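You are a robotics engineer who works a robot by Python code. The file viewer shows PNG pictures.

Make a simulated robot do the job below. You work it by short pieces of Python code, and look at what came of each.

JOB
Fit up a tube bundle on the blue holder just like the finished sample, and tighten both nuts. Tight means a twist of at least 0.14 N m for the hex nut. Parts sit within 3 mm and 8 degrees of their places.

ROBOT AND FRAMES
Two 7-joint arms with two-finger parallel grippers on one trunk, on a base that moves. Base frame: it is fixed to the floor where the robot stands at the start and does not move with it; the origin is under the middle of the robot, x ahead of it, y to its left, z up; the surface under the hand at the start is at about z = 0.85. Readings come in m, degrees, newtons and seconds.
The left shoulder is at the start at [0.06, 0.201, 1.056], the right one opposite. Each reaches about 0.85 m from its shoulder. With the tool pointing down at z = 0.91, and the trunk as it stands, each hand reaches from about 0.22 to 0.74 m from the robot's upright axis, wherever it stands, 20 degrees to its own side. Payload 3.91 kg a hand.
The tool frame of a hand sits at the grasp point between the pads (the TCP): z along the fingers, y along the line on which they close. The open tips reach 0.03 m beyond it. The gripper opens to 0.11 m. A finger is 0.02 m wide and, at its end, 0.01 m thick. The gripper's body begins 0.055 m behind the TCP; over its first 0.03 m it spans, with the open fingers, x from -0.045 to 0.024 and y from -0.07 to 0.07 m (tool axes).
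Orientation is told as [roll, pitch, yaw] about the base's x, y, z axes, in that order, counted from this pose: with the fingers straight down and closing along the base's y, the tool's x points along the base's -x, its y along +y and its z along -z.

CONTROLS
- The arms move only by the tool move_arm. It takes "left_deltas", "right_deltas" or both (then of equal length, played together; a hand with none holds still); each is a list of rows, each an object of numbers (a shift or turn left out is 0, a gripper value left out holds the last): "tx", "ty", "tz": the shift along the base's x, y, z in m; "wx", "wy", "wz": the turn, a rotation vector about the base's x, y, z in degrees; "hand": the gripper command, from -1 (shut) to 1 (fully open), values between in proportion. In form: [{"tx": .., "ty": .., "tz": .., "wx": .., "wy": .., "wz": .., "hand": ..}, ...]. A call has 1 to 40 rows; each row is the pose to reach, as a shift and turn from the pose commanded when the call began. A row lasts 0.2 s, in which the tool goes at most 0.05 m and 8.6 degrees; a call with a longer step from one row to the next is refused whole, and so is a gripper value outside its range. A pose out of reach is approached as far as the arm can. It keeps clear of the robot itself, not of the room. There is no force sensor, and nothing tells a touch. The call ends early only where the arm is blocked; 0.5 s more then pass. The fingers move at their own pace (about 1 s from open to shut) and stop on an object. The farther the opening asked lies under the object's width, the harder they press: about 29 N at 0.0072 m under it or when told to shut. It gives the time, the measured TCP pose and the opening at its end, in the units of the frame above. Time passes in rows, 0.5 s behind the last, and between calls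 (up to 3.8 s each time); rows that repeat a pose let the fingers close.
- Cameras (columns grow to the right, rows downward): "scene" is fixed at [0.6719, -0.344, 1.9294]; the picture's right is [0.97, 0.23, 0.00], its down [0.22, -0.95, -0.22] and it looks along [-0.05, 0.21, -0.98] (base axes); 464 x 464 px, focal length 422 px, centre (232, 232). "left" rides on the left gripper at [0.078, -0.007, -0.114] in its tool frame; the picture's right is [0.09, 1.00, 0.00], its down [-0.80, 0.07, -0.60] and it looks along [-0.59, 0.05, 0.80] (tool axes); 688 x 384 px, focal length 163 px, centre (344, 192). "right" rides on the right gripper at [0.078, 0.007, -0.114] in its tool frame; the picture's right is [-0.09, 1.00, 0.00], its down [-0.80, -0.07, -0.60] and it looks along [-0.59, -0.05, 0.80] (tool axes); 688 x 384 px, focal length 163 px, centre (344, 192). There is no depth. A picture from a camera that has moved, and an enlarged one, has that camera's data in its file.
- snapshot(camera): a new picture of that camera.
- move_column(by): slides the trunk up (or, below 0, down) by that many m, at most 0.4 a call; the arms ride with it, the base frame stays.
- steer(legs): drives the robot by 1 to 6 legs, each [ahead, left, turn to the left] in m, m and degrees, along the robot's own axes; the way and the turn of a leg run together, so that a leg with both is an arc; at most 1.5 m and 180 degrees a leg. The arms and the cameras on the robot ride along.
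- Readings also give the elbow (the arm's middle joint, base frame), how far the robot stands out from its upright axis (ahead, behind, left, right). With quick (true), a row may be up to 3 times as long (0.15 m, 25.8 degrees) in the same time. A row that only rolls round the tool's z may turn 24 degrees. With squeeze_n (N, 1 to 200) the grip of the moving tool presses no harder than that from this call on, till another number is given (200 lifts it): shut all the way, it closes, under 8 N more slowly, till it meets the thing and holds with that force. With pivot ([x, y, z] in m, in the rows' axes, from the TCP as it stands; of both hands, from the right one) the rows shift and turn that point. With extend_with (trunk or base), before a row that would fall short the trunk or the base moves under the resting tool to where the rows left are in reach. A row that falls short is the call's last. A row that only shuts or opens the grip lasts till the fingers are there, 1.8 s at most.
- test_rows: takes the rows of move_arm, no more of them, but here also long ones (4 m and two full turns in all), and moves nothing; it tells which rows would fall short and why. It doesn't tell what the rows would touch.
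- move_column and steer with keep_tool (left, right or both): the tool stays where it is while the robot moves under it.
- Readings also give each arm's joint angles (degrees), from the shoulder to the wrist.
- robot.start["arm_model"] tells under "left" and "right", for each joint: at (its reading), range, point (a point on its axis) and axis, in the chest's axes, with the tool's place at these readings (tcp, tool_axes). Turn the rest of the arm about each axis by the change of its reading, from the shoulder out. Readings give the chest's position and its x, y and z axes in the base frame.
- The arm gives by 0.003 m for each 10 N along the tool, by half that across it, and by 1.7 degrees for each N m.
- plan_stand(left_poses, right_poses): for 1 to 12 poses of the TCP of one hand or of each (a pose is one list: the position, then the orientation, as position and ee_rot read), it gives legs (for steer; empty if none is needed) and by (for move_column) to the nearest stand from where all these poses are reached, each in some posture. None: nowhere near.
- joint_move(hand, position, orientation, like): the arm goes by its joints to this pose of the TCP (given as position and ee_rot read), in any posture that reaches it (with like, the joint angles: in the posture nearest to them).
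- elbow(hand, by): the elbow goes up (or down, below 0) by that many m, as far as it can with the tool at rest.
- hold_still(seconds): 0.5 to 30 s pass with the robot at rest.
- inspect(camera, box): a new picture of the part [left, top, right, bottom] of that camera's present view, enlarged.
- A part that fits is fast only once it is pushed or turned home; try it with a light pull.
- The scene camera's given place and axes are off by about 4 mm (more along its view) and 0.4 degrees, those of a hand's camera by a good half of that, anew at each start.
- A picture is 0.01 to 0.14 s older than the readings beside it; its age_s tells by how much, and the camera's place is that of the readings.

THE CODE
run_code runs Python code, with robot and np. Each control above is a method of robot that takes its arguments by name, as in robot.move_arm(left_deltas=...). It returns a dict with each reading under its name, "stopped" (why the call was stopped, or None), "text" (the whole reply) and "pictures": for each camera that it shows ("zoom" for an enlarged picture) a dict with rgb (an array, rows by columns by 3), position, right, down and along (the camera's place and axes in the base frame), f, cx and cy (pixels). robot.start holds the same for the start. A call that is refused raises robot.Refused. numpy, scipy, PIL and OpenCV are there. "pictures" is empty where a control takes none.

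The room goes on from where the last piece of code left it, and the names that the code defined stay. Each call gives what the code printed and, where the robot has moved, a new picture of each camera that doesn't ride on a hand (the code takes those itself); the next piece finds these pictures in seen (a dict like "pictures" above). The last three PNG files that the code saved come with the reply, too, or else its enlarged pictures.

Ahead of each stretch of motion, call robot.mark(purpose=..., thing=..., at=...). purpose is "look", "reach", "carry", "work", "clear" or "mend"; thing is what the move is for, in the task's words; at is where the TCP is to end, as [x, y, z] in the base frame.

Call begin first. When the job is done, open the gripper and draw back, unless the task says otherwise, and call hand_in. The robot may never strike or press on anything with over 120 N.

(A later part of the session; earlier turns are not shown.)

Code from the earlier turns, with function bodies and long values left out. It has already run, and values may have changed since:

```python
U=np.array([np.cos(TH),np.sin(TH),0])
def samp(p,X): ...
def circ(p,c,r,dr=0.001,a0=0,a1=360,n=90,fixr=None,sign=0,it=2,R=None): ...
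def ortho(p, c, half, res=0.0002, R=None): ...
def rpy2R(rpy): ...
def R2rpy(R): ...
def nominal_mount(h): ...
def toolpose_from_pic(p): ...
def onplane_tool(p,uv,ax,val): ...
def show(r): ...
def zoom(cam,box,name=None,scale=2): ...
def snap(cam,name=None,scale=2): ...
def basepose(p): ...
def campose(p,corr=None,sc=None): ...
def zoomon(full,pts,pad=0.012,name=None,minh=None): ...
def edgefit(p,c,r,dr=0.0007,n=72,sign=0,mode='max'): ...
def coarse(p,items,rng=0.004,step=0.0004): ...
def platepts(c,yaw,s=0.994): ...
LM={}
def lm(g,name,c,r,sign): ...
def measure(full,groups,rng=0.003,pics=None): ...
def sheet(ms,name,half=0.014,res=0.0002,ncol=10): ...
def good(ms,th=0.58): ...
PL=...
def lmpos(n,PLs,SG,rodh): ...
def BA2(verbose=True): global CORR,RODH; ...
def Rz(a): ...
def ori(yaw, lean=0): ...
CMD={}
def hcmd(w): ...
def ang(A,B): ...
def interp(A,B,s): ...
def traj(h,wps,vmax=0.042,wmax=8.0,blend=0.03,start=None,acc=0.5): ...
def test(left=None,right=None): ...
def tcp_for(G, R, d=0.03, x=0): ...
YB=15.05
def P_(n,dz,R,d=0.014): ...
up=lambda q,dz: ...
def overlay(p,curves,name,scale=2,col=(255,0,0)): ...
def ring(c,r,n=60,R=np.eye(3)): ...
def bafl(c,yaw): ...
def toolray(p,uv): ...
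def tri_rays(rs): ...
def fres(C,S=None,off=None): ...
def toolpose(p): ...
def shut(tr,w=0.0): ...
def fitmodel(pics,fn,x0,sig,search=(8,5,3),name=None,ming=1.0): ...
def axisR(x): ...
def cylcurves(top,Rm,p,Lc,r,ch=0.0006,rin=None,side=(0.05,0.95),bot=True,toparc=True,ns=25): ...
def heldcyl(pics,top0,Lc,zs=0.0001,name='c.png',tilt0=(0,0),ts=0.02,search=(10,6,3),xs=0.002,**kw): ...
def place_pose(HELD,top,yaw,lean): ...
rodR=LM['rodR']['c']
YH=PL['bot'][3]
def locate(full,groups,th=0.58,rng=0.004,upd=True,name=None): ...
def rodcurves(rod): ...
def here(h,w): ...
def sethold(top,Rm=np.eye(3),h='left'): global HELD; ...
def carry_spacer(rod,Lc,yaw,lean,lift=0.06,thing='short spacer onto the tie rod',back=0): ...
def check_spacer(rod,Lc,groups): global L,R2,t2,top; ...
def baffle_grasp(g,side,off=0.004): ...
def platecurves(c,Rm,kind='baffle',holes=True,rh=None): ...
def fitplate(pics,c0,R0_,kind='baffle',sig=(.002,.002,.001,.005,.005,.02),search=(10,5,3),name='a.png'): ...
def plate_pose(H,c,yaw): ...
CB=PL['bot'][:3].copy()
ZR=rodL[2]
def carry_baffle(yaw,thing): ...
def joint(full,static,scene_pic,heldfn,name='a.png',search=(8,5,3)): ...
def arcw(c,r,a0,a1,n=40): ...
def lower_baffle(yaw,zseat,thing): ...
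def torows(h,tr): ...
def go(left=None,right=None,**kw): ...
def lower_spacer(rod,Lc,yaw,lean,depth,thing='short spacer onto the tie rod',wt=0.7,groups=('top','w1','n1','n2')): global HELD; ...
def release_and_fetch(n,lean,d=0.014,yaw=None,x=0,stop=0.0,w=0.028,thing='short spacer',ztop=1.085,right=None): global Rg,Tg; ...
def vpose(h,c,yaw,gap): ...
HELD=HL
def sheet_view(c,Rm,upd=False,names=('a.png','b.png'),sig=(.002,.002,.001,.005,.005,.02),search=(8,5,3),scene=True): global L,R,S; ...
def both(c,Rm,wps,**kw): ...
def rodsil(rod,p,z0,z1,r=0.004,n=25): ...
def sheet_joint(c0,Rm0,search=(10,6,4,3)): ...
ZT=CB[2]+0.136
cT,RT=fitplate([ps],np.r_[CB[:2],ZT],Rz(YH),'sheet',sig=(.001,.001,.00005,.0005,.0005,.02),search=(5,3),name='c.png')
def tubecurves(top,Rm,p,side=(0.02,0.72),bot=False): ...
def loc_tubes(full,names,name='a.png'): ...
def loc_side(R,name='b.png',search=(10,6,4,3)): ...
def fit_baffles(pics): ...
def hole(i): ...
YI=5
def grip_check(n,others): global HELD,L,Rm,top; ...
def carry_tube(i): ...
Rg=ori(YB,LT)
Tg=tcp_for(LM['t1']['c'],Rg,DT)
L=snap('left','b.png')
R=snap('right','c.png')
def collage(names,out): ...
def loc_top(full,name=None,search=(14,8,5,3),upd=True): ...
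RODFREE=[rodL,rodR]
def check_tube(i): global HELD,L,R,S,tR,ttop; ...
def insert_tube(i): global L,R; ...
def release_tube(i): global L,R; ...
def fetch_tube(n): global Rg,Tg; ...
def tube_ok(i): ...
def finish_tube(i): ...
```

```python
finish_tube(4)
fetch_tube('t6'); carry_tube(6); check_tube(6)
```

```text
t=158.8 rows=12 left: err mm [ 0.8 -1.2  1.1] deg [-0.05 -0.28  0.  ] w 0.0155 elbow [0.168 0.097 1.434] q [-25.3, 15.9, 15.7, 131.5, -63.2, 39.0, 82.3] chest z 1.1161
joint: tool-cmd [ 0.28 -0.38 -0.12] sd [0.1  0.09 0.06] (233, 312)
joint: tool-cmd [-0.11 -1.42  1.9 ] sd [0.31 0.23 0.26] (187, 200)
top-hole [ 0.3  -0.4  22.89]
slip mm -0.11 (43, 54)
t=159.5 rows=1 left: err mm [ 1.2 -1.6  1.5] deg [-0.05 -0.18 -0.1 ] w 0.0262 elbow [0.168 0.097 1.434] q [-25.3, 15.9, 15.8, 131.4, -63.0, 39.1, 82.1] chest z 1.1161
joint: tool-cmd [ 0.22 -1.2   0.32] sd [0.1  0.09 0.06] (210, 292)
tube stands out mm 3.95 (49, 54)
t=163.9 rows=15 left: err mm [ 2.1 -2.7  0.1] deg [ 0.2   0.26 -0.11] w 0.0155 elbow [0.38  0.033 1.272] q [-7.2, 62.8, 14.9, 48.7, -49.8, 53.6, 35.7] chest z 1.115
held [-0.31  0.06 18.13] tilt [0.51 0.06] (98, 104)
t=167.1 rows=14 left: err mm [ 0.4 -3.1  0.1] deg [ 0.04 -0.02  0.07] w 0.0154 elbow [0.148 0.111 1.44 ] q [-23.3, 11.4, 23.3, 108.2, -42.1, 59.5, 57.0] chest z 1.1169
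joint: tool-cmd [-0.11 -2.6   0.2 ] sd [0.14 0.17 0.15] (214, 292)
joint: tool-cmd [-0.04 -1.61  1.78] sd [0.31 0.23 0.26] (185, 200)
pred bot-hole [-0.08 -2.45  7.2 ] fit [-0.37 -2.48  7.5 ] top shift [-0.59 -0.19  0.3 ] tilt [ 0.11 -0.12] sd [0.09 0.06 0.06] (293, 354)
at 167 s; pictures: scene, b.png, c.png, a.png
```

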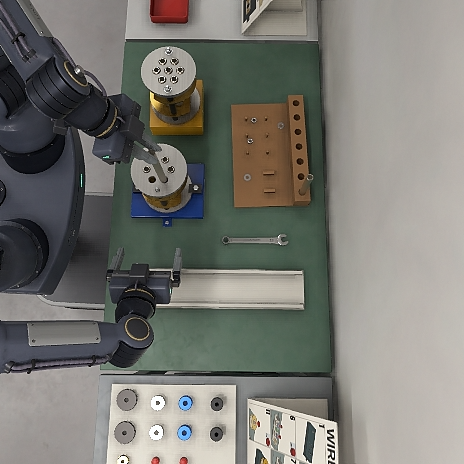

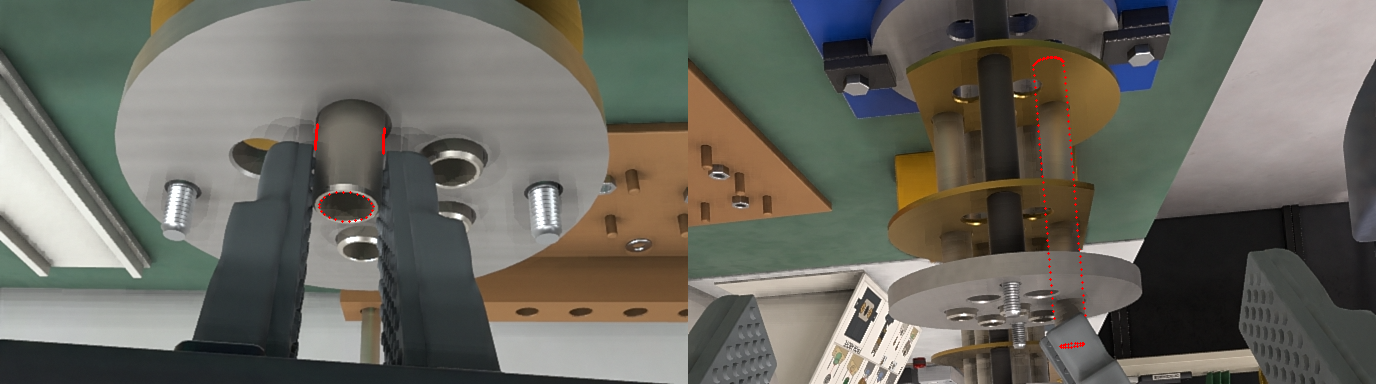

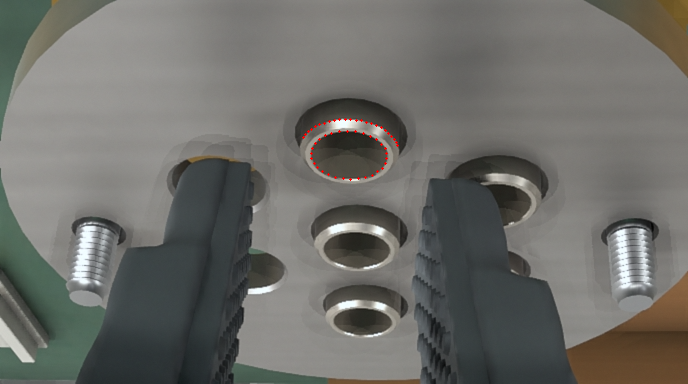

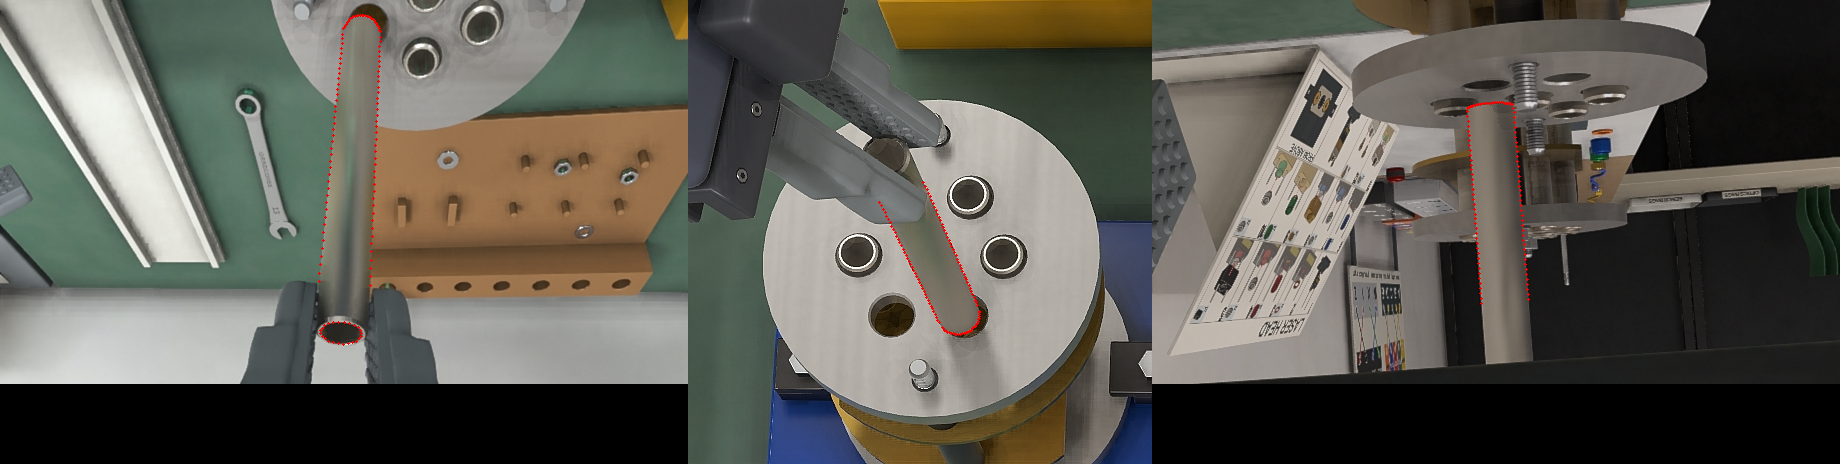

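```python
CMD['left'][0]=CMD['left'][0]+[0,0.0006,0]
finish_tube(6)
CMD['left'][0]=CMD['left'][0]+[0,0.0005,0]
fetch_tube('t7'); carry_tube(5); check_tube(5)
```

```text
t=170.0 rows=12 left: err mm [1.4 0.5 0.1] deg [-0.26 -0.07 -0.42] w 0.0154 elbow [0.205 0.084 1.425] q [-21.4, 22.5, 17.9, 122.8, -63.5, 40.0, 78.6] chest z 1.1165
joint: tool-cmd [ 0.43  0.31 -0.39] sd [0.13 0.11 0.05] (166, 212)
joint: tool-cmd [-0.49 -1.77  1.86] sd [0.31 0.23 0.26] (188, 200)
top-hole [ 0.45  0.21 26.12]
slip mm 0.01 (41, 54)
t=170.7 rows=1 left: err mm [ 1.6 -0.8  0.1] deg [-0.26  0.03 -0.42] w 0.0264 elbow [0.205 0.084 1.425] q [-21.4, 22.5, 18.0, 122.7, -63.1, 40.1, 78.3] chest z 1.1165
joint: tool-cmd [ 0.94 -0.08  0.31] sd [0.13 0.11 0.05] (159, 192)
tube stands out mm 4.09 (45, 54)
t=174.7 rows=14 left: err mm [2.6 0.5 0.8] deg [-0.05  0.19 -0.15] w 0.0155 elbow [0.387 0.005 1.261] q [-10.9, 66.7, 15.5, 43.2, -50.6, 56.5, 37.4] chest z 1.1157
held [ 0.33  0.1  18.06] tilt [ 0.01 -0.13] (93, 104)
t=178.0 rows=14 left: err mm [-0.2 -0.8  0.6] deg [-0.52 -0.16 -0.23] w 0.0155 elbow [0.129 0.118 1.434] q [-24.1, 8.2, 24.8, 111.8, -40.7, 60.0, 58.6] chest z 1.1153
joint: tool-cmd [0.08 0.09 0.01] sd [0.12 0.17 0.11] (247, 272)
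joint: tool-cmd [-0.23 -1.6   1.91] sd [0.31 0.23 0.26] (188, 200)
pred bot-hole [ 0.19 -1.01  7.02] fit [-0.19 -1.1   7.26] top shift [-0.54 -0.16  0.25] tilt [-0.35 -0.1 ] sd [0.09 0.06 0.06] (292, 354)
at 178 s; pictures: scene, b.png, c.png, a.png
```

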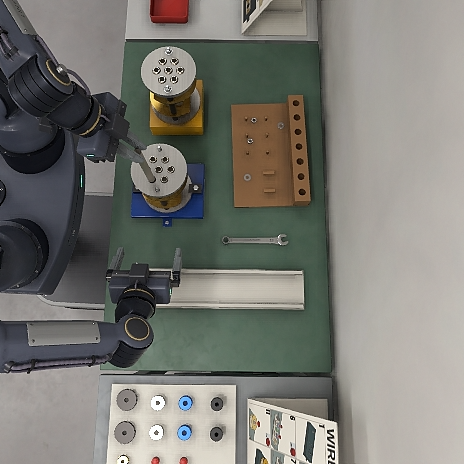

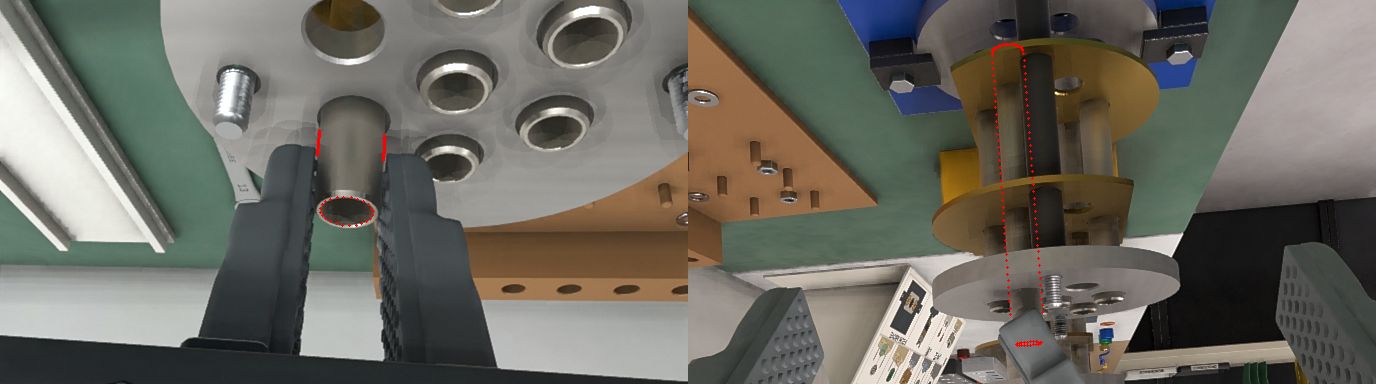

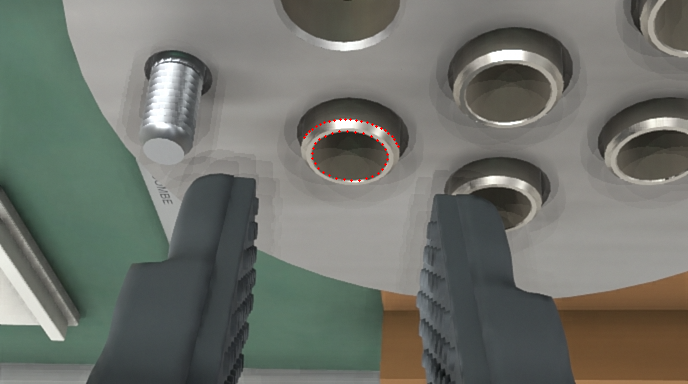

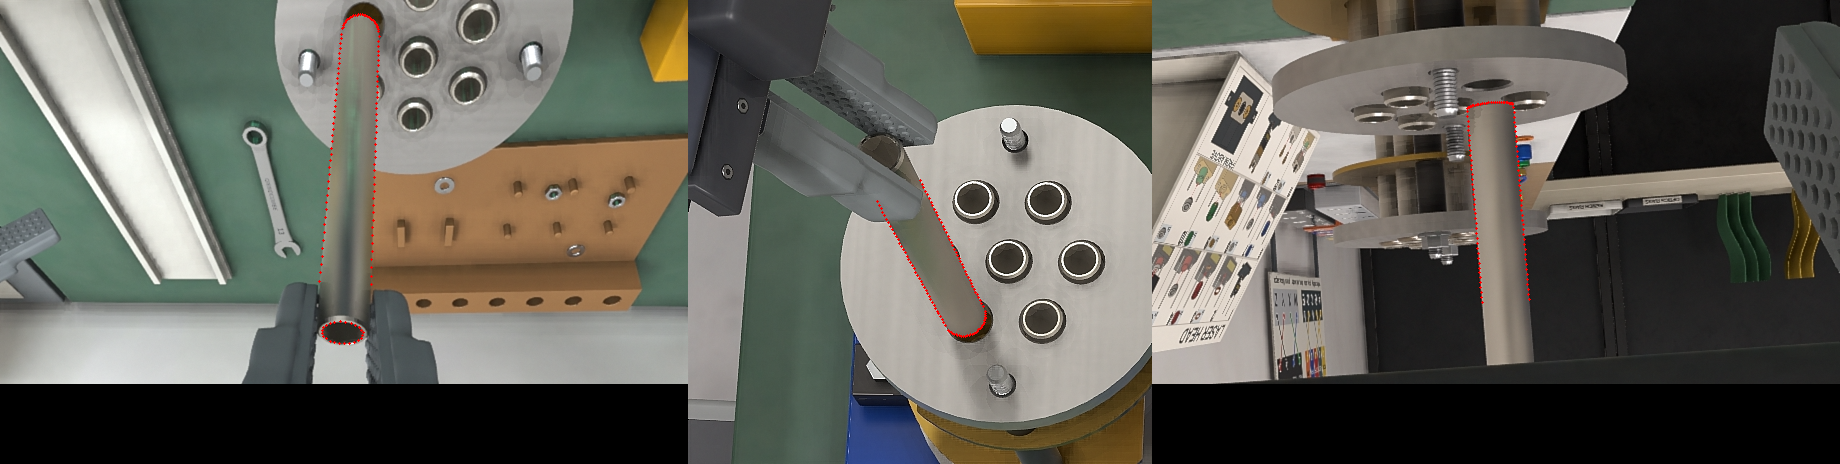

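```python
finish_tube(5)
ZB=0.8586
def to_pregrasp(n,yaw,w,h=0.012,thing='washer',via=()):
    global Rg,Tg
    Rg=ori(yaw,0); Tg=np.r_[LM[n]['c'][:2],ZB+0.03]; T0=CMD['left'][0]
    robot.mark(purpose='reach',thing=thing,at=Tg.tolist())
    go(left=traj('left',[dict(T=np.r_[T0[:2],max(1.085,T0[2]+0.02)],b=0.015,w=w),*via,dict(T=np.r_[Tg[:2]-0.01*U[:2],1.06],R=Rg,b=0.07),dict(T=Tg+[0,0,h+0.02],b=0),dict(T=Tg+[0,0,h],v=0.015)]))
to_pregrasp('w1',YB,0.028)
L=snap('left','a.png'); locate(L,['w1','w2','n1','n2'],name='b.png')
pl=zoomon(L,[LM['w1']['c'],LM['w1']['c']+[0,0,.015]],0.02,'c.png')
```

```text
t=180.7 rows=12 left: err mm [2.1 0.5 0.4] deg [ 0.11  0.03 -0.  ] w 0.0155 elbow [0.193 0.083 1.428] q [-22.8, 20.7, 20.3, 126.5, -63.9, 42.1, 83.1] chest z 1.1154
joint: tool-cmd [ 0.47  0.37 -0.32] sd [0.1  0.1  0.06] (189, 272)
joint: tool-cmd [-0.48 -1.82  1.81] sd [0.31 0.23 0.26] (189, 200)
top-hole [ 0.46  0.36 26.17]
slip mm 0.06 (42, 54)
t=181.7 rows=1 left: err mm [ 1.1 -1.2  0.9] deg [ 0.    0.22 -0.15] w 0.0264 elbow [0.193 0.083 1.428] q [-22.9, 20.7, 20.4, 126.4, -63.7, 42.3, 82.9] chest z 1.1154
joint: tool-cmd [ 1.11 -0.18  0.07] sd [0.1  0.11 0.06] (180, 252)
tube stands out mm 3.56 (47, 54)
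t=184.5 rows=12 left: err mm [-0.1  1.6 -2. ] deg [0.1  0.03 0.05] w 0.0284 elbow [0.386 0.06  1.256] q [-1.2, 64.4, 14.9, 64.5, -38.7, 61.4, 34.4] chest z 1.1161
left used 3 of 4 rms 0.13 noise [-0.2 -1.   0.5] [ 0.01 -0.01  0.  ] tool-cmd mm [ 0.97  0.56 -1.14] deg [ 0.04  0.15 -0.  ]
at 185 s; pictures: scene, a.png, b.png, c.png
```

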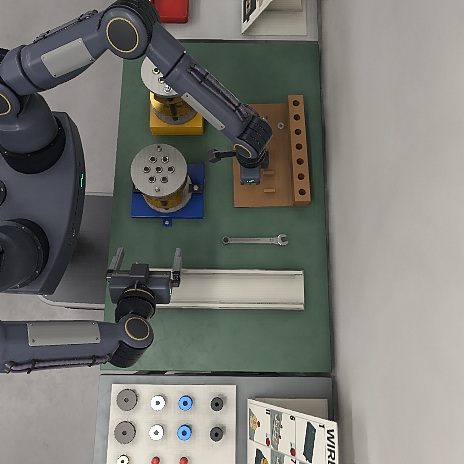

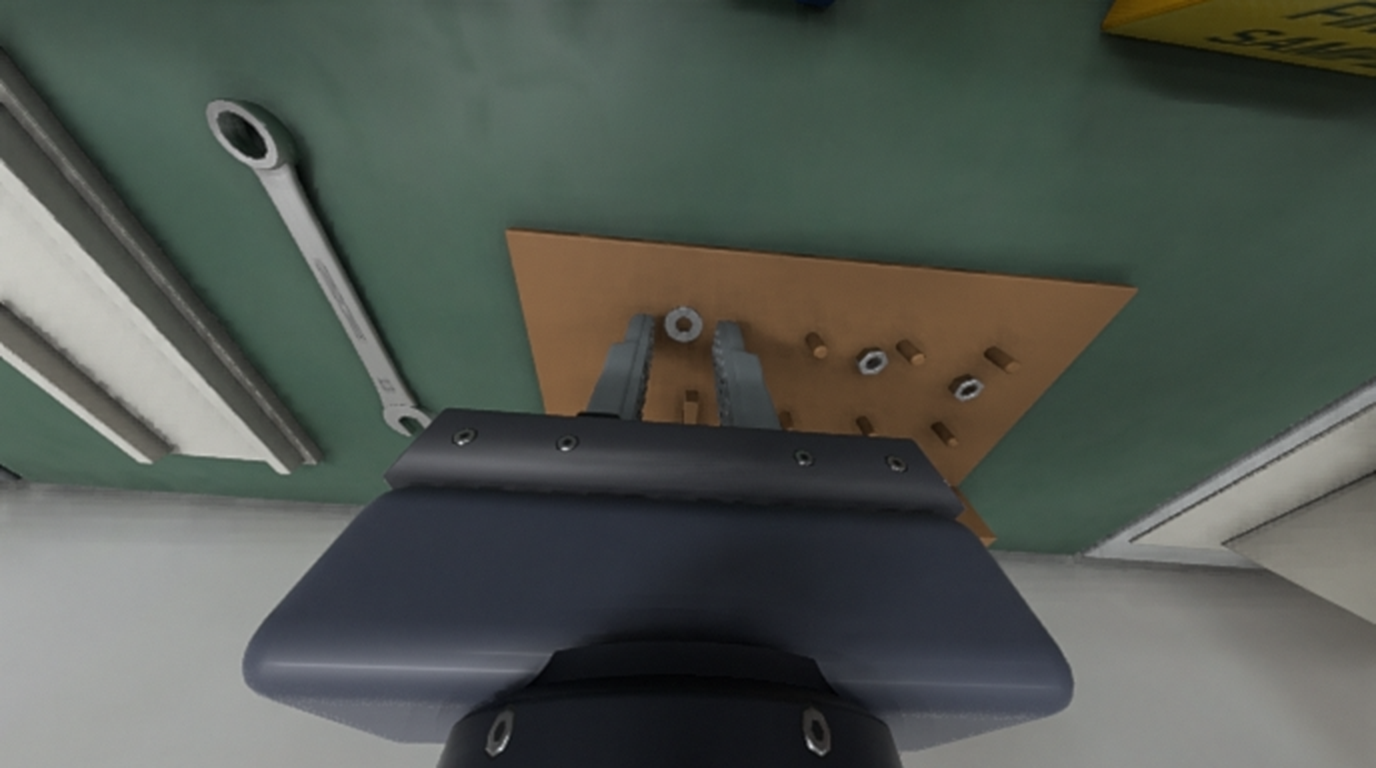

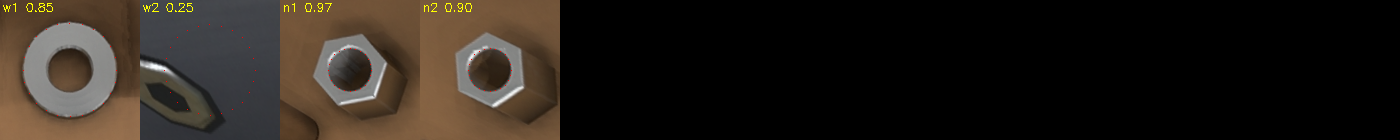

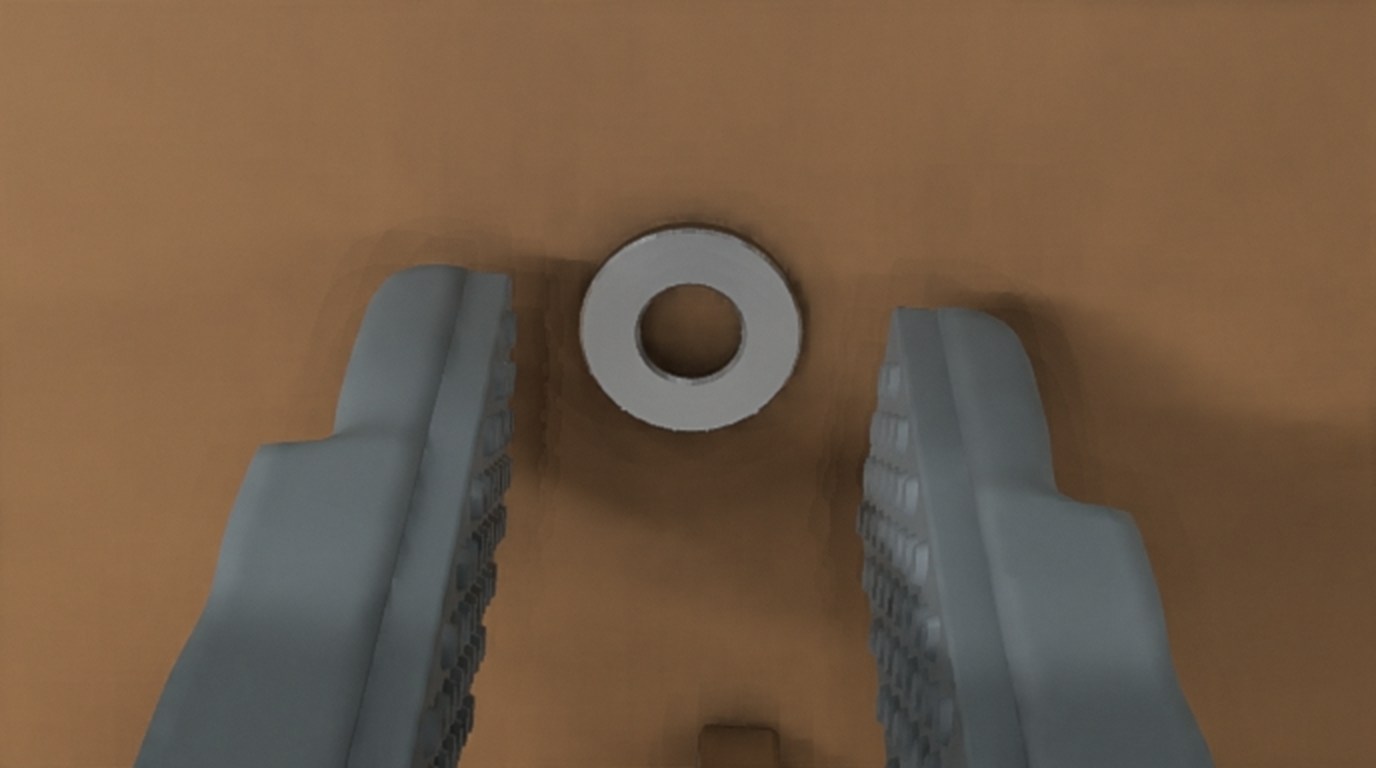

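```python
def pick_flat(n,press,sq,thing,dz=0):
    T=np.r_[LM[n]['c'][:2],ZB+0.03-press+dz]
    robot.mark(purpose='reach',thing=thing,at=T.tolist())
    go(left=shut(traj('left',[dict(T=T+[0,0,0.003],R=Rg,v=0.006,b=0),dict(T=T,v=0.003)])),squeeze_n=sq)
pick_flat('w1',0.0012,14,'washer')
L=snap('left'); locate(L,['n1','n2'],upd=False)
pl=zoomon(L,[LM['w1']['c']],0.02,'c.png')
print(edgefit(pl,LM['w1']['c'],0.0046),edgefit(pl,LM['w1']['c'],0.0093))
```

```text
t=186.3 rows=4 left: err mm [-1.   1.   1.7] deg [ 0.07  0.12 -0.05] w 0.018 elbow [0.39  0.056 1.245] q [-0.3, 65.7, 16.0, 64.6, -40.5, 60.7, 35.2] chest z 1.1162
left used 2 of 2 rms 0.17 noise [-0.9 -0.8  0.5] [ 0.01 -0.01 -0.  ] tool-cmd mm [ 0.08 -0.16  0.64] deg [-0.03  0.22 -0.08]
(array([0.626 , 0.0505, 0.8591]), np.float64(0.004424857463840723), 0.9027777777777778, 0.040285063037510685) (array([0.6261, 0.0505, 0.8591]), np.float64(0.009463210118230756), 0.7916666666666666, 0.06098001889867817)
at 186 s; pictures: scene, c.png
```

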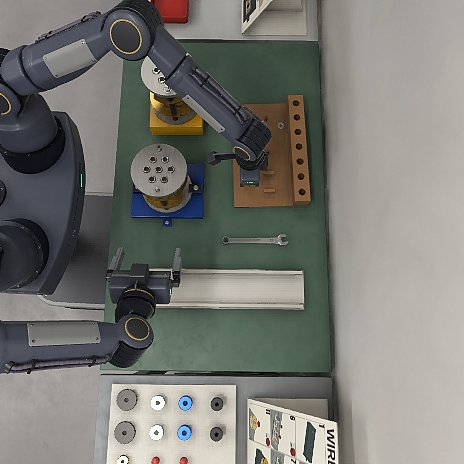

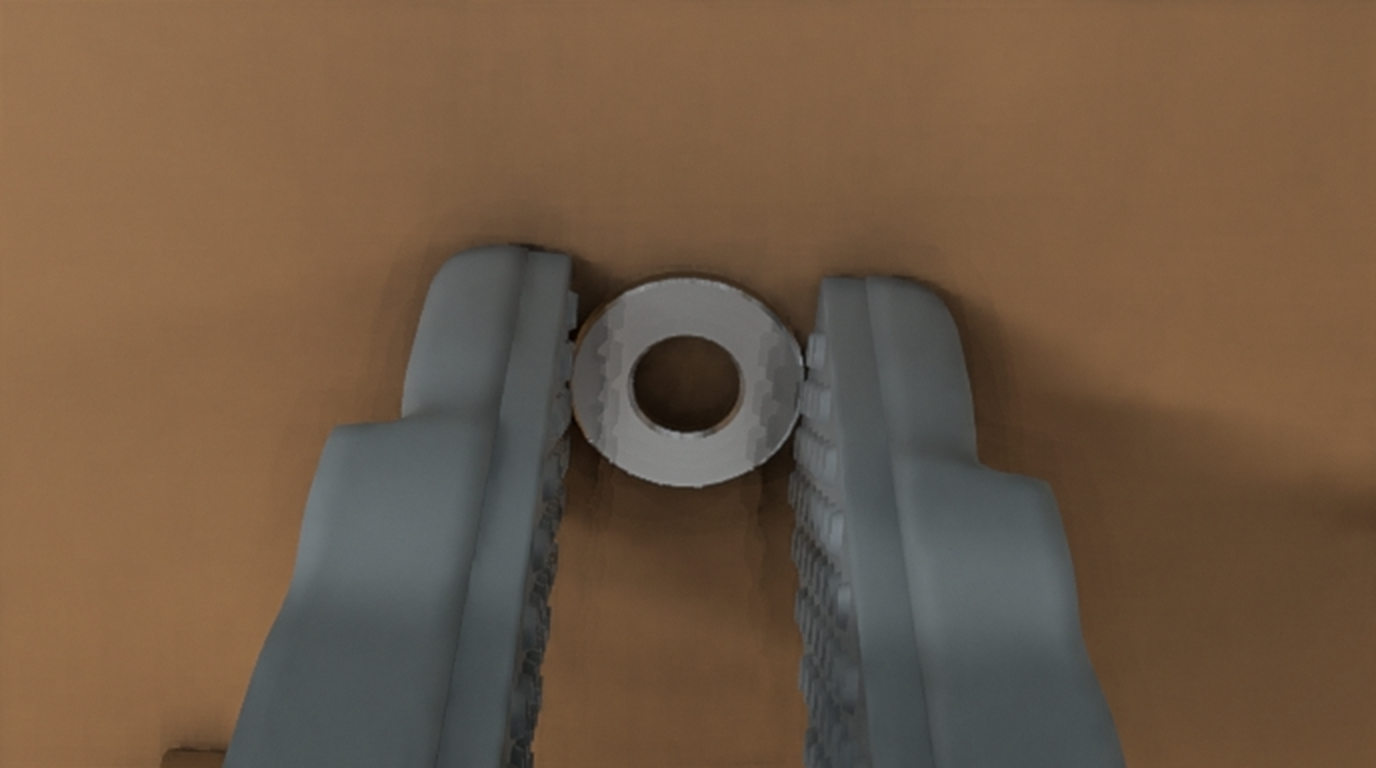

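```python
print({k:round(LM[k]['c'][2],4) for k in ('spA','w1','w2','n1','n2','t1')},CB,ZT,ZR)
T,Rr=toolpose(L); cw=edgefit(pl,LM['w1']['c'],0.0094)[0]; print('washer top in tool',Rr.T@(cw-T)*1000,'tips z',T[2]-0.03)
```

```text
{'spA': np.float64(0.8868), 'w1': np.float64(0.8591), 'w2': np.float64(0.8592), 'n1': np.float64(0.8637), 'n2': np.float64(0.8637), 't1': np.float64(1.0073)} [ 0.4291 -0.035   0.8752] 1.0111708384645608 1.0258928116784318
washer top in tool [-0.3142  0.0992 28.8941] tips z 0.8580447633303485
at 186 s; pictures: none, as the robot has not moved
```

```python
ZB=0.8572
HW=Rr.T@(cw-T); HELD=(HW,CMD['left'][1].T@np.eye(3))
T0=CMD['left'][0]
robot.mark(purpose='carry',thing='washer onto the tie rod',at=(rodR+[0,0,0.033]).tolist())
go(left=traj('left',[dict(T=T0+[0,0,0.02],v=0.012)]))
def washer_fit(L,name='c.png',search=(8,5,3)):
    T,Rr=toolpose(L); c0=T+Rr@HELD[0]; pl=zoomon(L,[c0],0.02)
    fn=lambda x,p:[x[:3]+ring(np.zeros(3),0.0094,50)@axisR(x).T,x[:3]+ring(np.zeros(3),0.00445,30)@axisR(x).T]
    x,sd,k=fitmodel([pl],fn,np.r_[c0,0,0],[.001,.001,.0005,.1,.1],search,name)
    print('washer shift',np.round((x[:3]-c0)*1000,2),'tilt',np.round(np.degrees(x[3:]),1),np.round(np.degrees(sd[3:]),1),k); return x,k
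L=snap('left'); x,k=washer_fit(L)
```

```text
t=187.2 rows=2 left: err mm [-1.8 -1.  -1.3] deg [ 0.07  0.12 -0.05] w 0.018 elbow [0.386 0.061 1.258] q [-0.9, 63.7, 16.4, 64.8, -39.7, 62.6, 34.9] chest z 1.1161
washer shift [ 0.29  0.   -0.35] tilt [ 1.1 -0.1] [0.8 0.6] (58, 80)
at 187 s; pictures: scene, c.png
```

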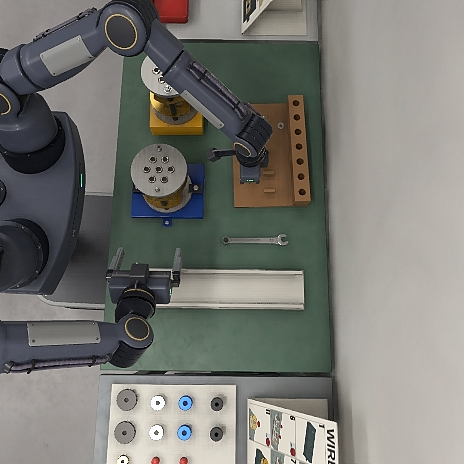

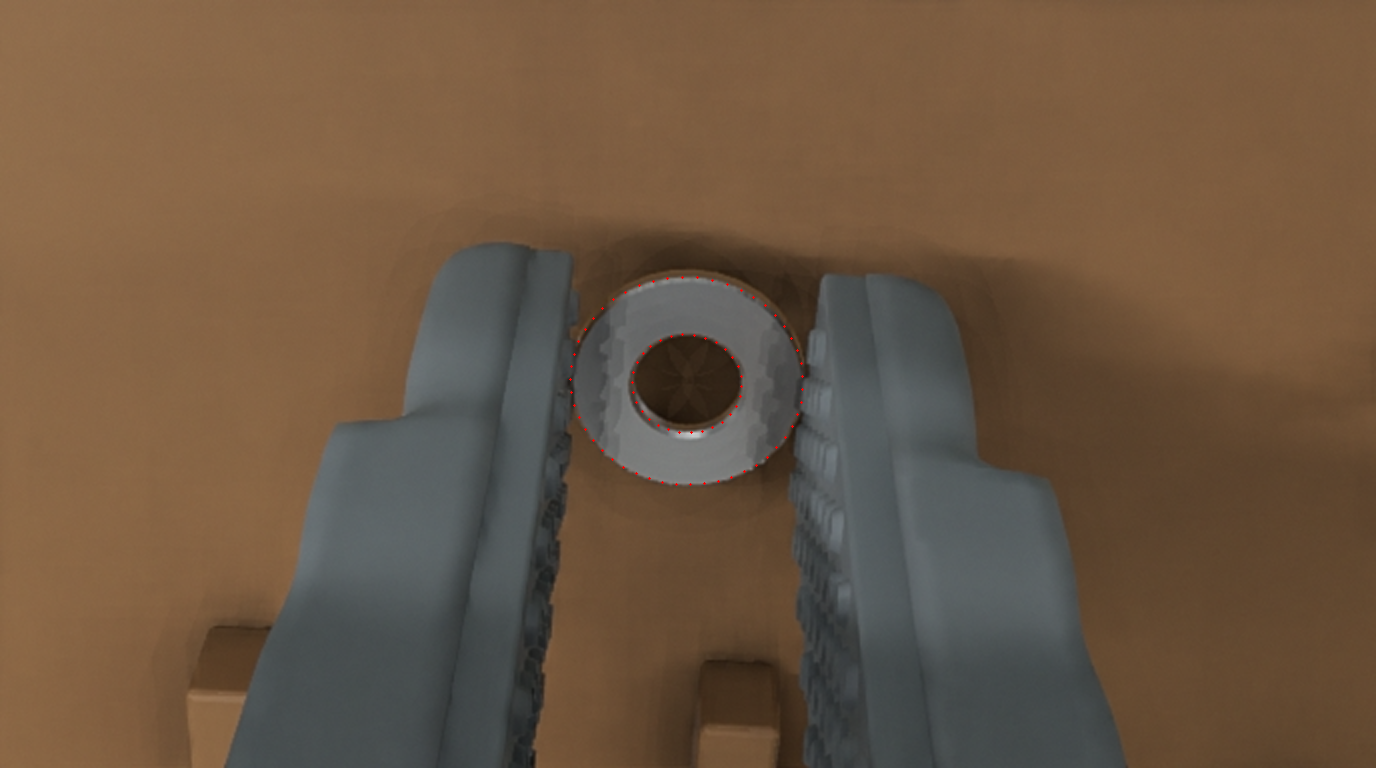

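```python
def carry_flat(rod,thick,yaw,thing,gap=0.003,mid=None):
    Tp,Rp=place_pose(HELD,rod+[0,0,thick+gap],yaw,0); T0=CMD['left'][0]
    d=(Tp-T0)[:2]; d/=np.linalg.norm(d)
    robot.mark(purpose='carry',thing=thing,at=Tp.tolist())
    wp=[dict(T=np.r_[T0[:2]+0.01*d,Tp[2]+0.02],b=0.09),dict(T=Tp+[0,0,0.016],R=Rp,b=0.012),dict(T=Tp,v=0.008)]
    go(left=traj('left',wp))
def loc_top(full,name=None,search=(14,8,5,3),upd=True):
    p=zoomon(full,ring(cT,0.065),0.003)
    cs=[ring(cT,0.065,140)]+[ring(hole(i)+[0,0,.0039],0.0061,16) for i in range(7)]+[ring(r,0.003,16) for r in RODFREE]
    st=[(p,cs)]; q=zoomon(full,ring(PL['smp'][:3],0.065),0.003)
    if q is not None and False: st.append((q,[ring(PL['smp'][:3],0.065,80)]))
    keep=list(CMD[full['cam']]); joint(full,st,None,None,name=None,search=search)
    if name: overlay(p,cs,name)
    if not upd: CMD[full['cam']]=keep
def check_flat(rod,thick):
    global L,R
    L=snap('left'); old=CMD['left'][0].copy(); loc_top(L,'a.png')
    T,Rr=CMD['left']; c=T+Rr@HELD[0]; print('part bottom - rod',np.round((c-[0,0,thick]-rod)*1000,2))
    pl=zoomon(L,[c,rod-[0,0,.01]],0.015); overlay(pl,[ring(c,0.00445,30),ring(rod,0.003,20),ring(np.r_[rod[:2],ZT],0.0051,30)],'b.png')
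    return old
HELD=(HELD[0],ori(YB,0).T)
carry_flat(rodR,0.0018,YH,'washer onto the tie rod')
old=check_flat(rodR,0.0018); washer_fit(L)
```

```text
t=189.9 rows=12 left: err mm [-0.6  0.1  0.8] deg [ 0.03  0.31 -0.26] w 0.018 elbow [0.265 0.066 1.397] q [-16.6, 33.7, 24.4, 101.2, -32.1, 65.1, 59.1] chest z 1.1166
joint: tool-cmd [-0.18 -0.21  0.48] sd [0.14 0.15 0.09] (217, 284)
part bottom - rod [-0.29 -0.18  3.48]
washer shift [ 0.13 -0.06  0.01] tilt [0.1 0.1] [0.8 0.6] (51, 80)
at 190 s; pictures: scene, a.png, b.png, c.png
```

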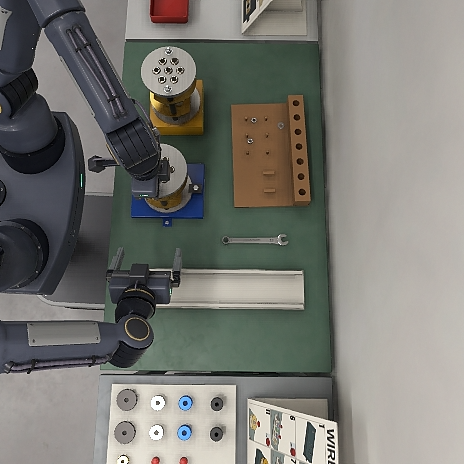

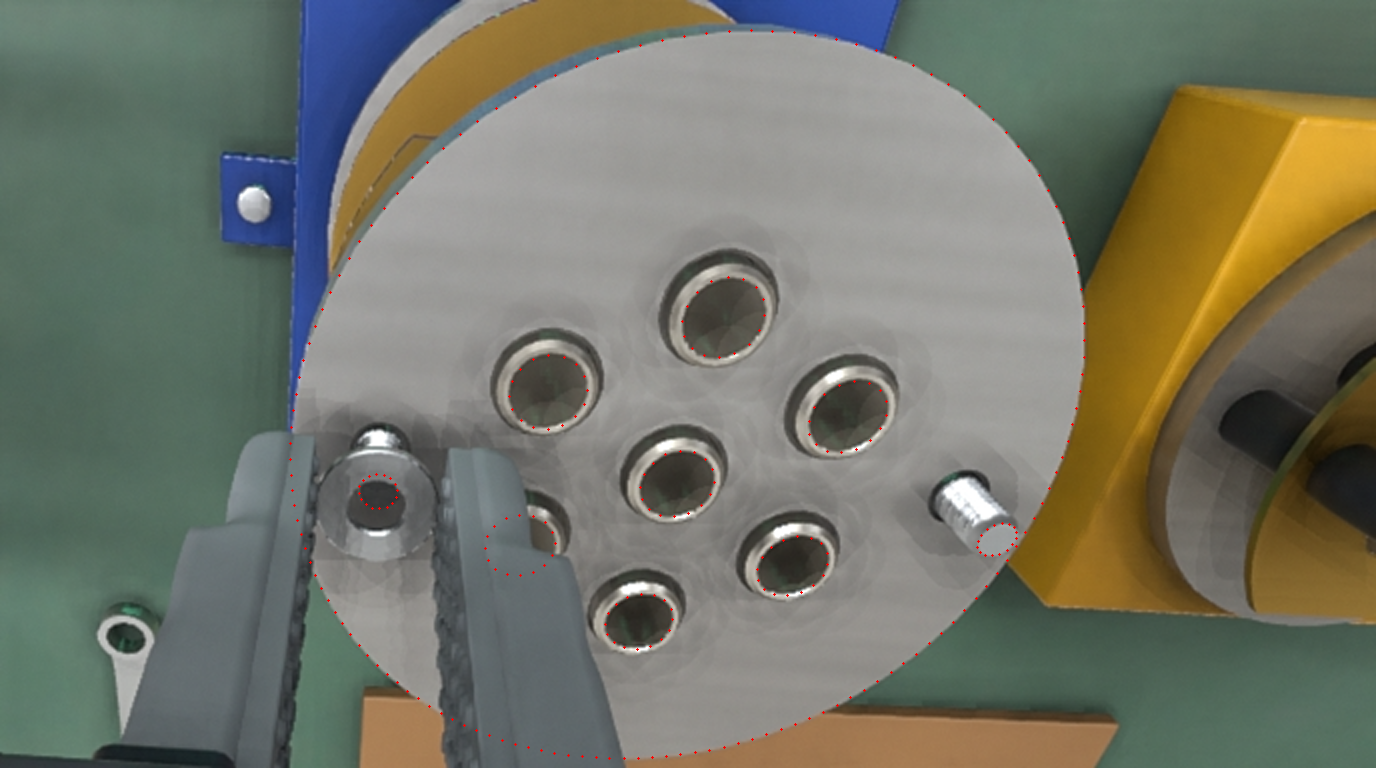

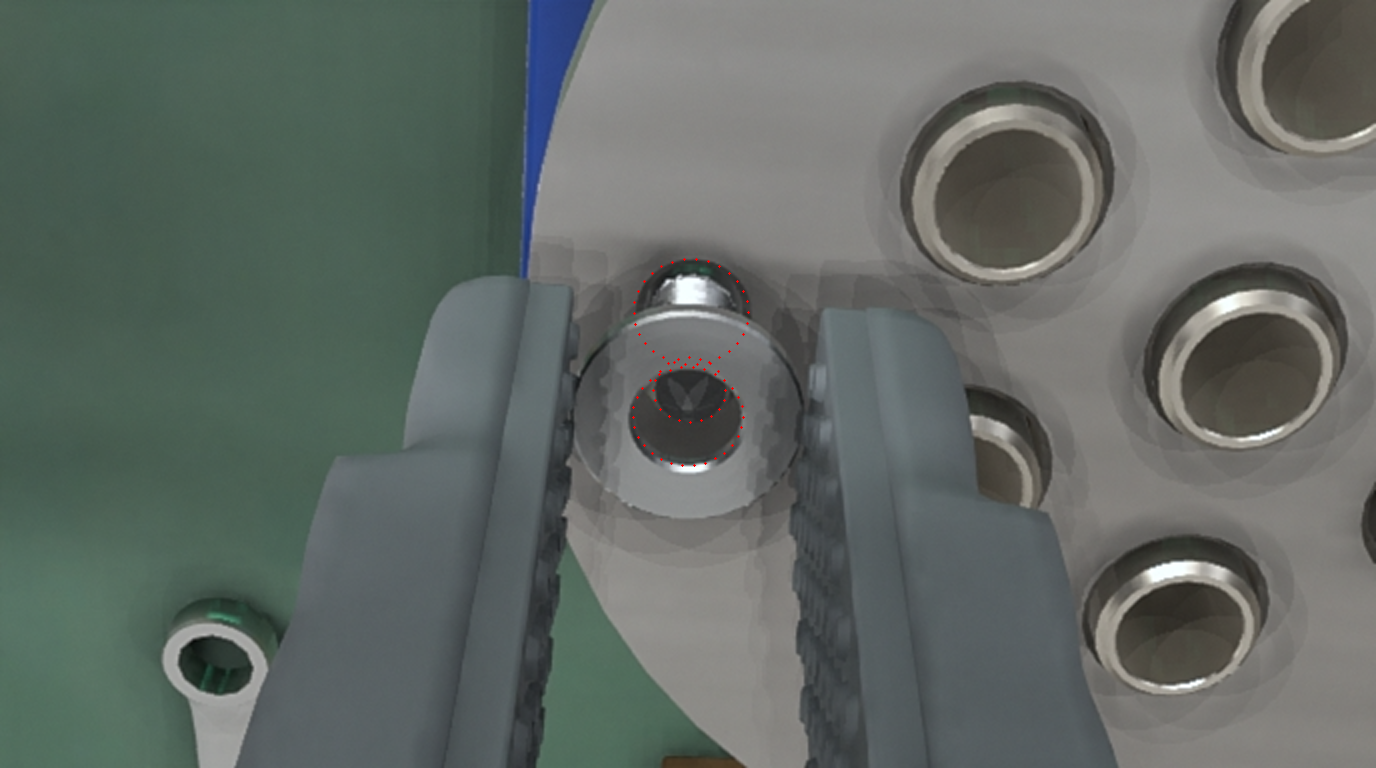

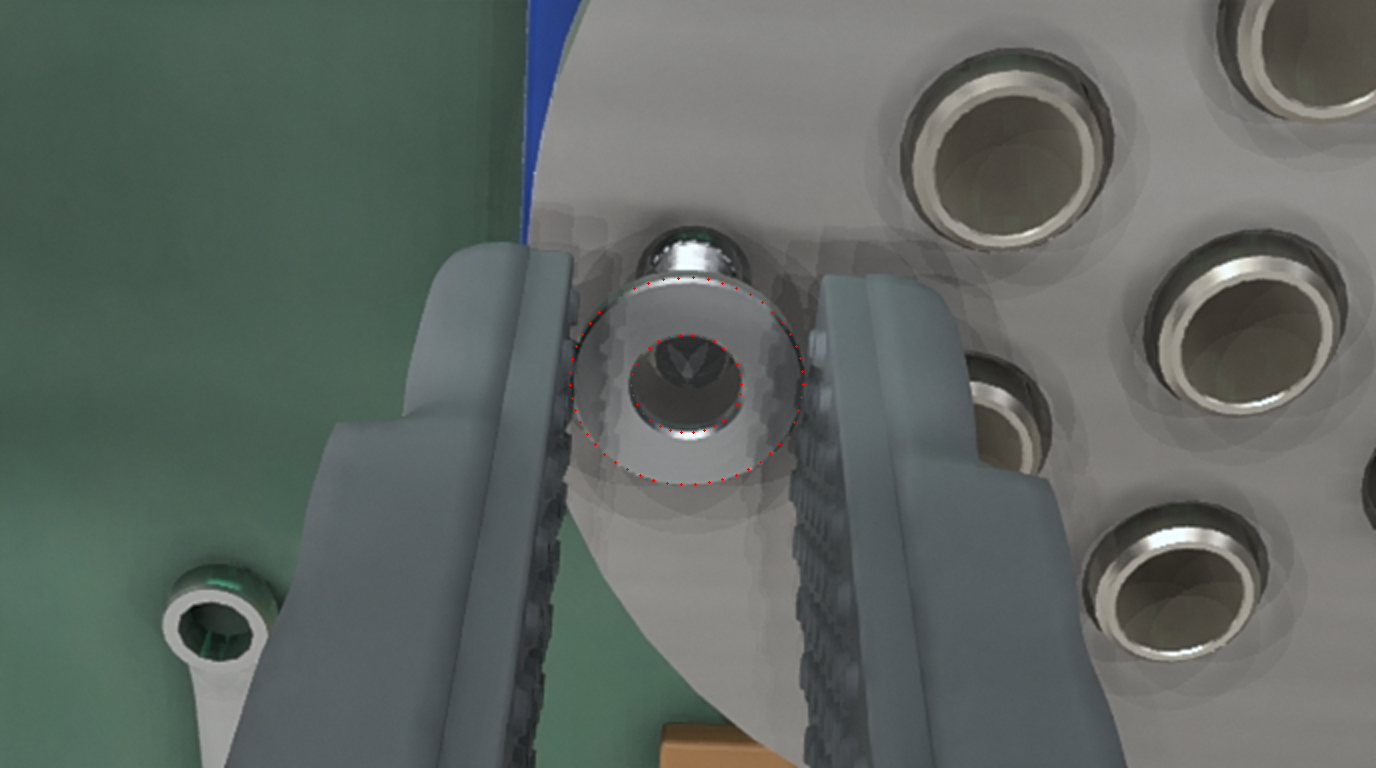

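```python
def lower_washer(rod,yaw):
    global L
    Tp,Rp=place_pose(HELD,rod+[0,0,0.0018+0.001],yaw,0); Te=np.r_[Tp[:2],ZT+0.03+0.0058]
    robot.mark(purpose='carry',thing='washer onto the tie rod',at=Te.tolist())
    go(left=traj('left',[dict(T=Tp,R=Rp,v=0.003,b=0),dict(T=Te,v=0.004)]))
    L=snap('left'); loc_top(L,upd=False); x,k=washer_fit(L); print('washer - rod',np.round((x[:3]-rod)*1000,2))
lower_washer(rodR,YH)
```

```text
t=191.0 rows=4 left: err mm [ 0.1 -1.6  1.9] deg [ 0.26 -0.25 -0.16] w 0.018 elbow [0.268 0.063 1.396] q [-16.8, 34.7, 23.7, 102.3, -33.2, 63.0, 60.0] chest z 1.1166
joint: tool-cmd [-0.06 -0.74  1.22] sd [0.13 0.14 0.09] (219, 284)
washer shift [ 0.19 -0.14  0.01] tilt [2.6 0.2] [0.9 0.6] (45, 80)
washer - rod [ 0.22 -0.78 -6.58]
at 191 s; pictures: scene, c.png
```

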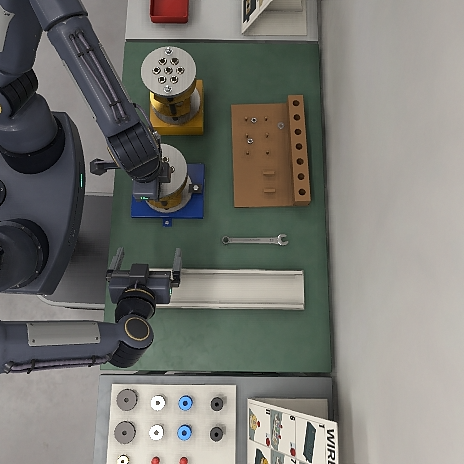

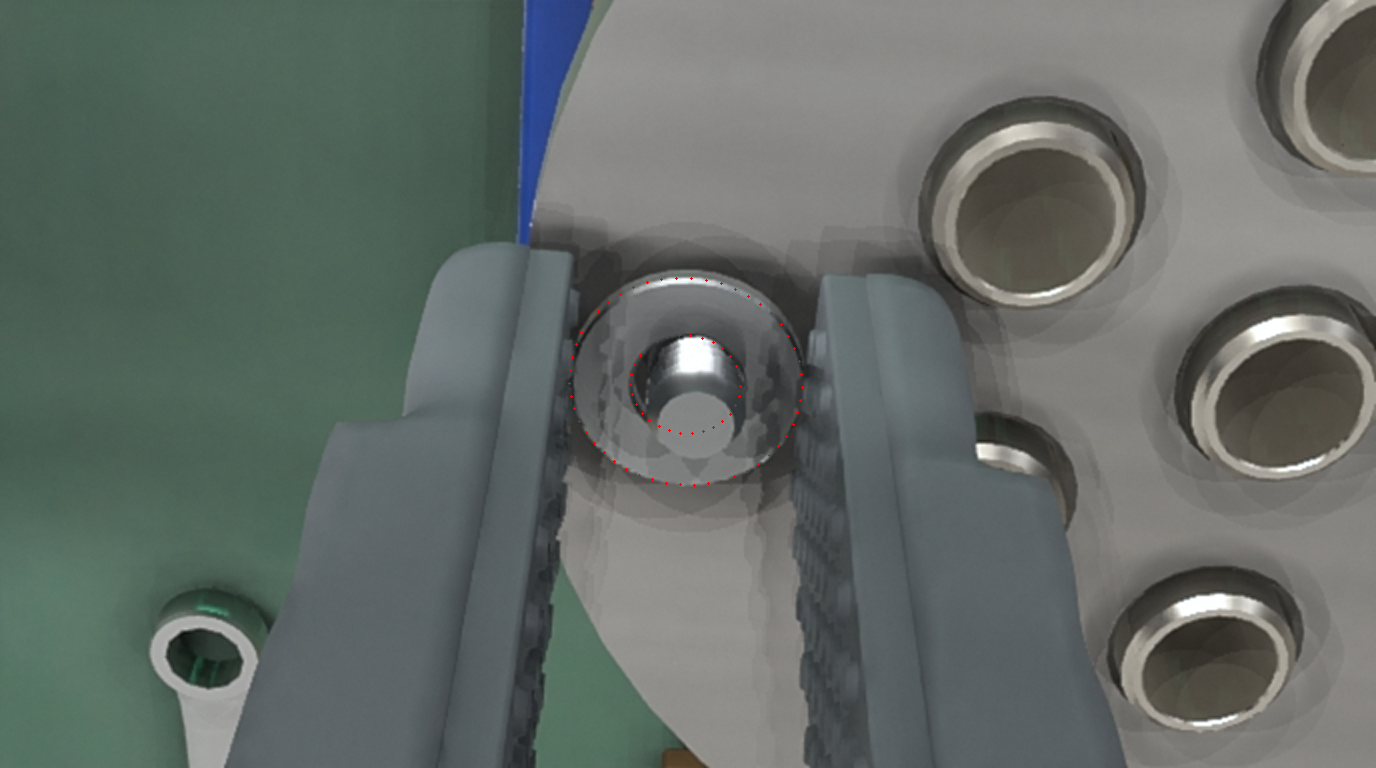

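```python
def release_washer(rod):
    global L
    robot.mark(purpose='clear',thing='washer on the tie rod',at=CMD['left'][0].tolist())
    go(left=here('left',0.028))
    L=snap('left'); loc_top(L,upd=False); c0=np.r_[rod[:2],ZT+0.0018]; pl=zoomon(L,[c0],0.02)
    x,sd,k=fitmodel([pl],lambda x,p:[ring(x,0.0094,50)],c0,[.0004,.0004,.001],(8,5,3),'c.png'); print('washer',np.round((x-c0)*1000,2),k); assert k[0]>20 and abs(x[2]-c0[2])<0.0015
release_washer(rodR)
to_pregrasp('w2',YB,0.028)
L=snap('left','a.png'); locate(L,['w2','n1','n2'],name='b.png',th=0.5)
pl=zoomon(L,[LM['w2']['c'],LM['w2']['c']+[0,0,.015]],0.02); overlay(pl,[ring(LM['w2']['c'],0.0094,40),ring(LM['w2']['c'],0.00445,20)],'b.png')
```

```text
t=191.8 rows=1 left: err mm [ 1.  -0.7  0.7] deg [ 0.24 -0.15 -0.26] w 0.028 elbow [0.268 0.063 1.396] q [-16.7, 34.7, 23.6, 102.4, -33.3, 62.9, 60.0] chest z 1.1166
joint: tool-cmd [-0.08 -0.48  0.63] sd [0.13 0.14 0.08] (211, 284)
washer [ 0.26 -0.28 -0.57] (35, 50)
t=195.3 rows=15 left: err mm [-0.6  0.7  0.9] deg [-0.04 -0.22 -0.15] w 0.028 elbow [0.408 0.091 1.181] q [9.2, 75.1, 14.4, 29.5, -34.9, 76.1, 7.3] chest z 1.1159
left used 3 of 3 rms 0.19 noise [ 0.6 -1.5  0.5] [0.01 0.   0.  ] tool-cmd mm [-0.76  0.46  0.53] deg [-0.03 -0.27  0.06]
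at 195 s; pictures: scene, c.png, a.png, b.png
```

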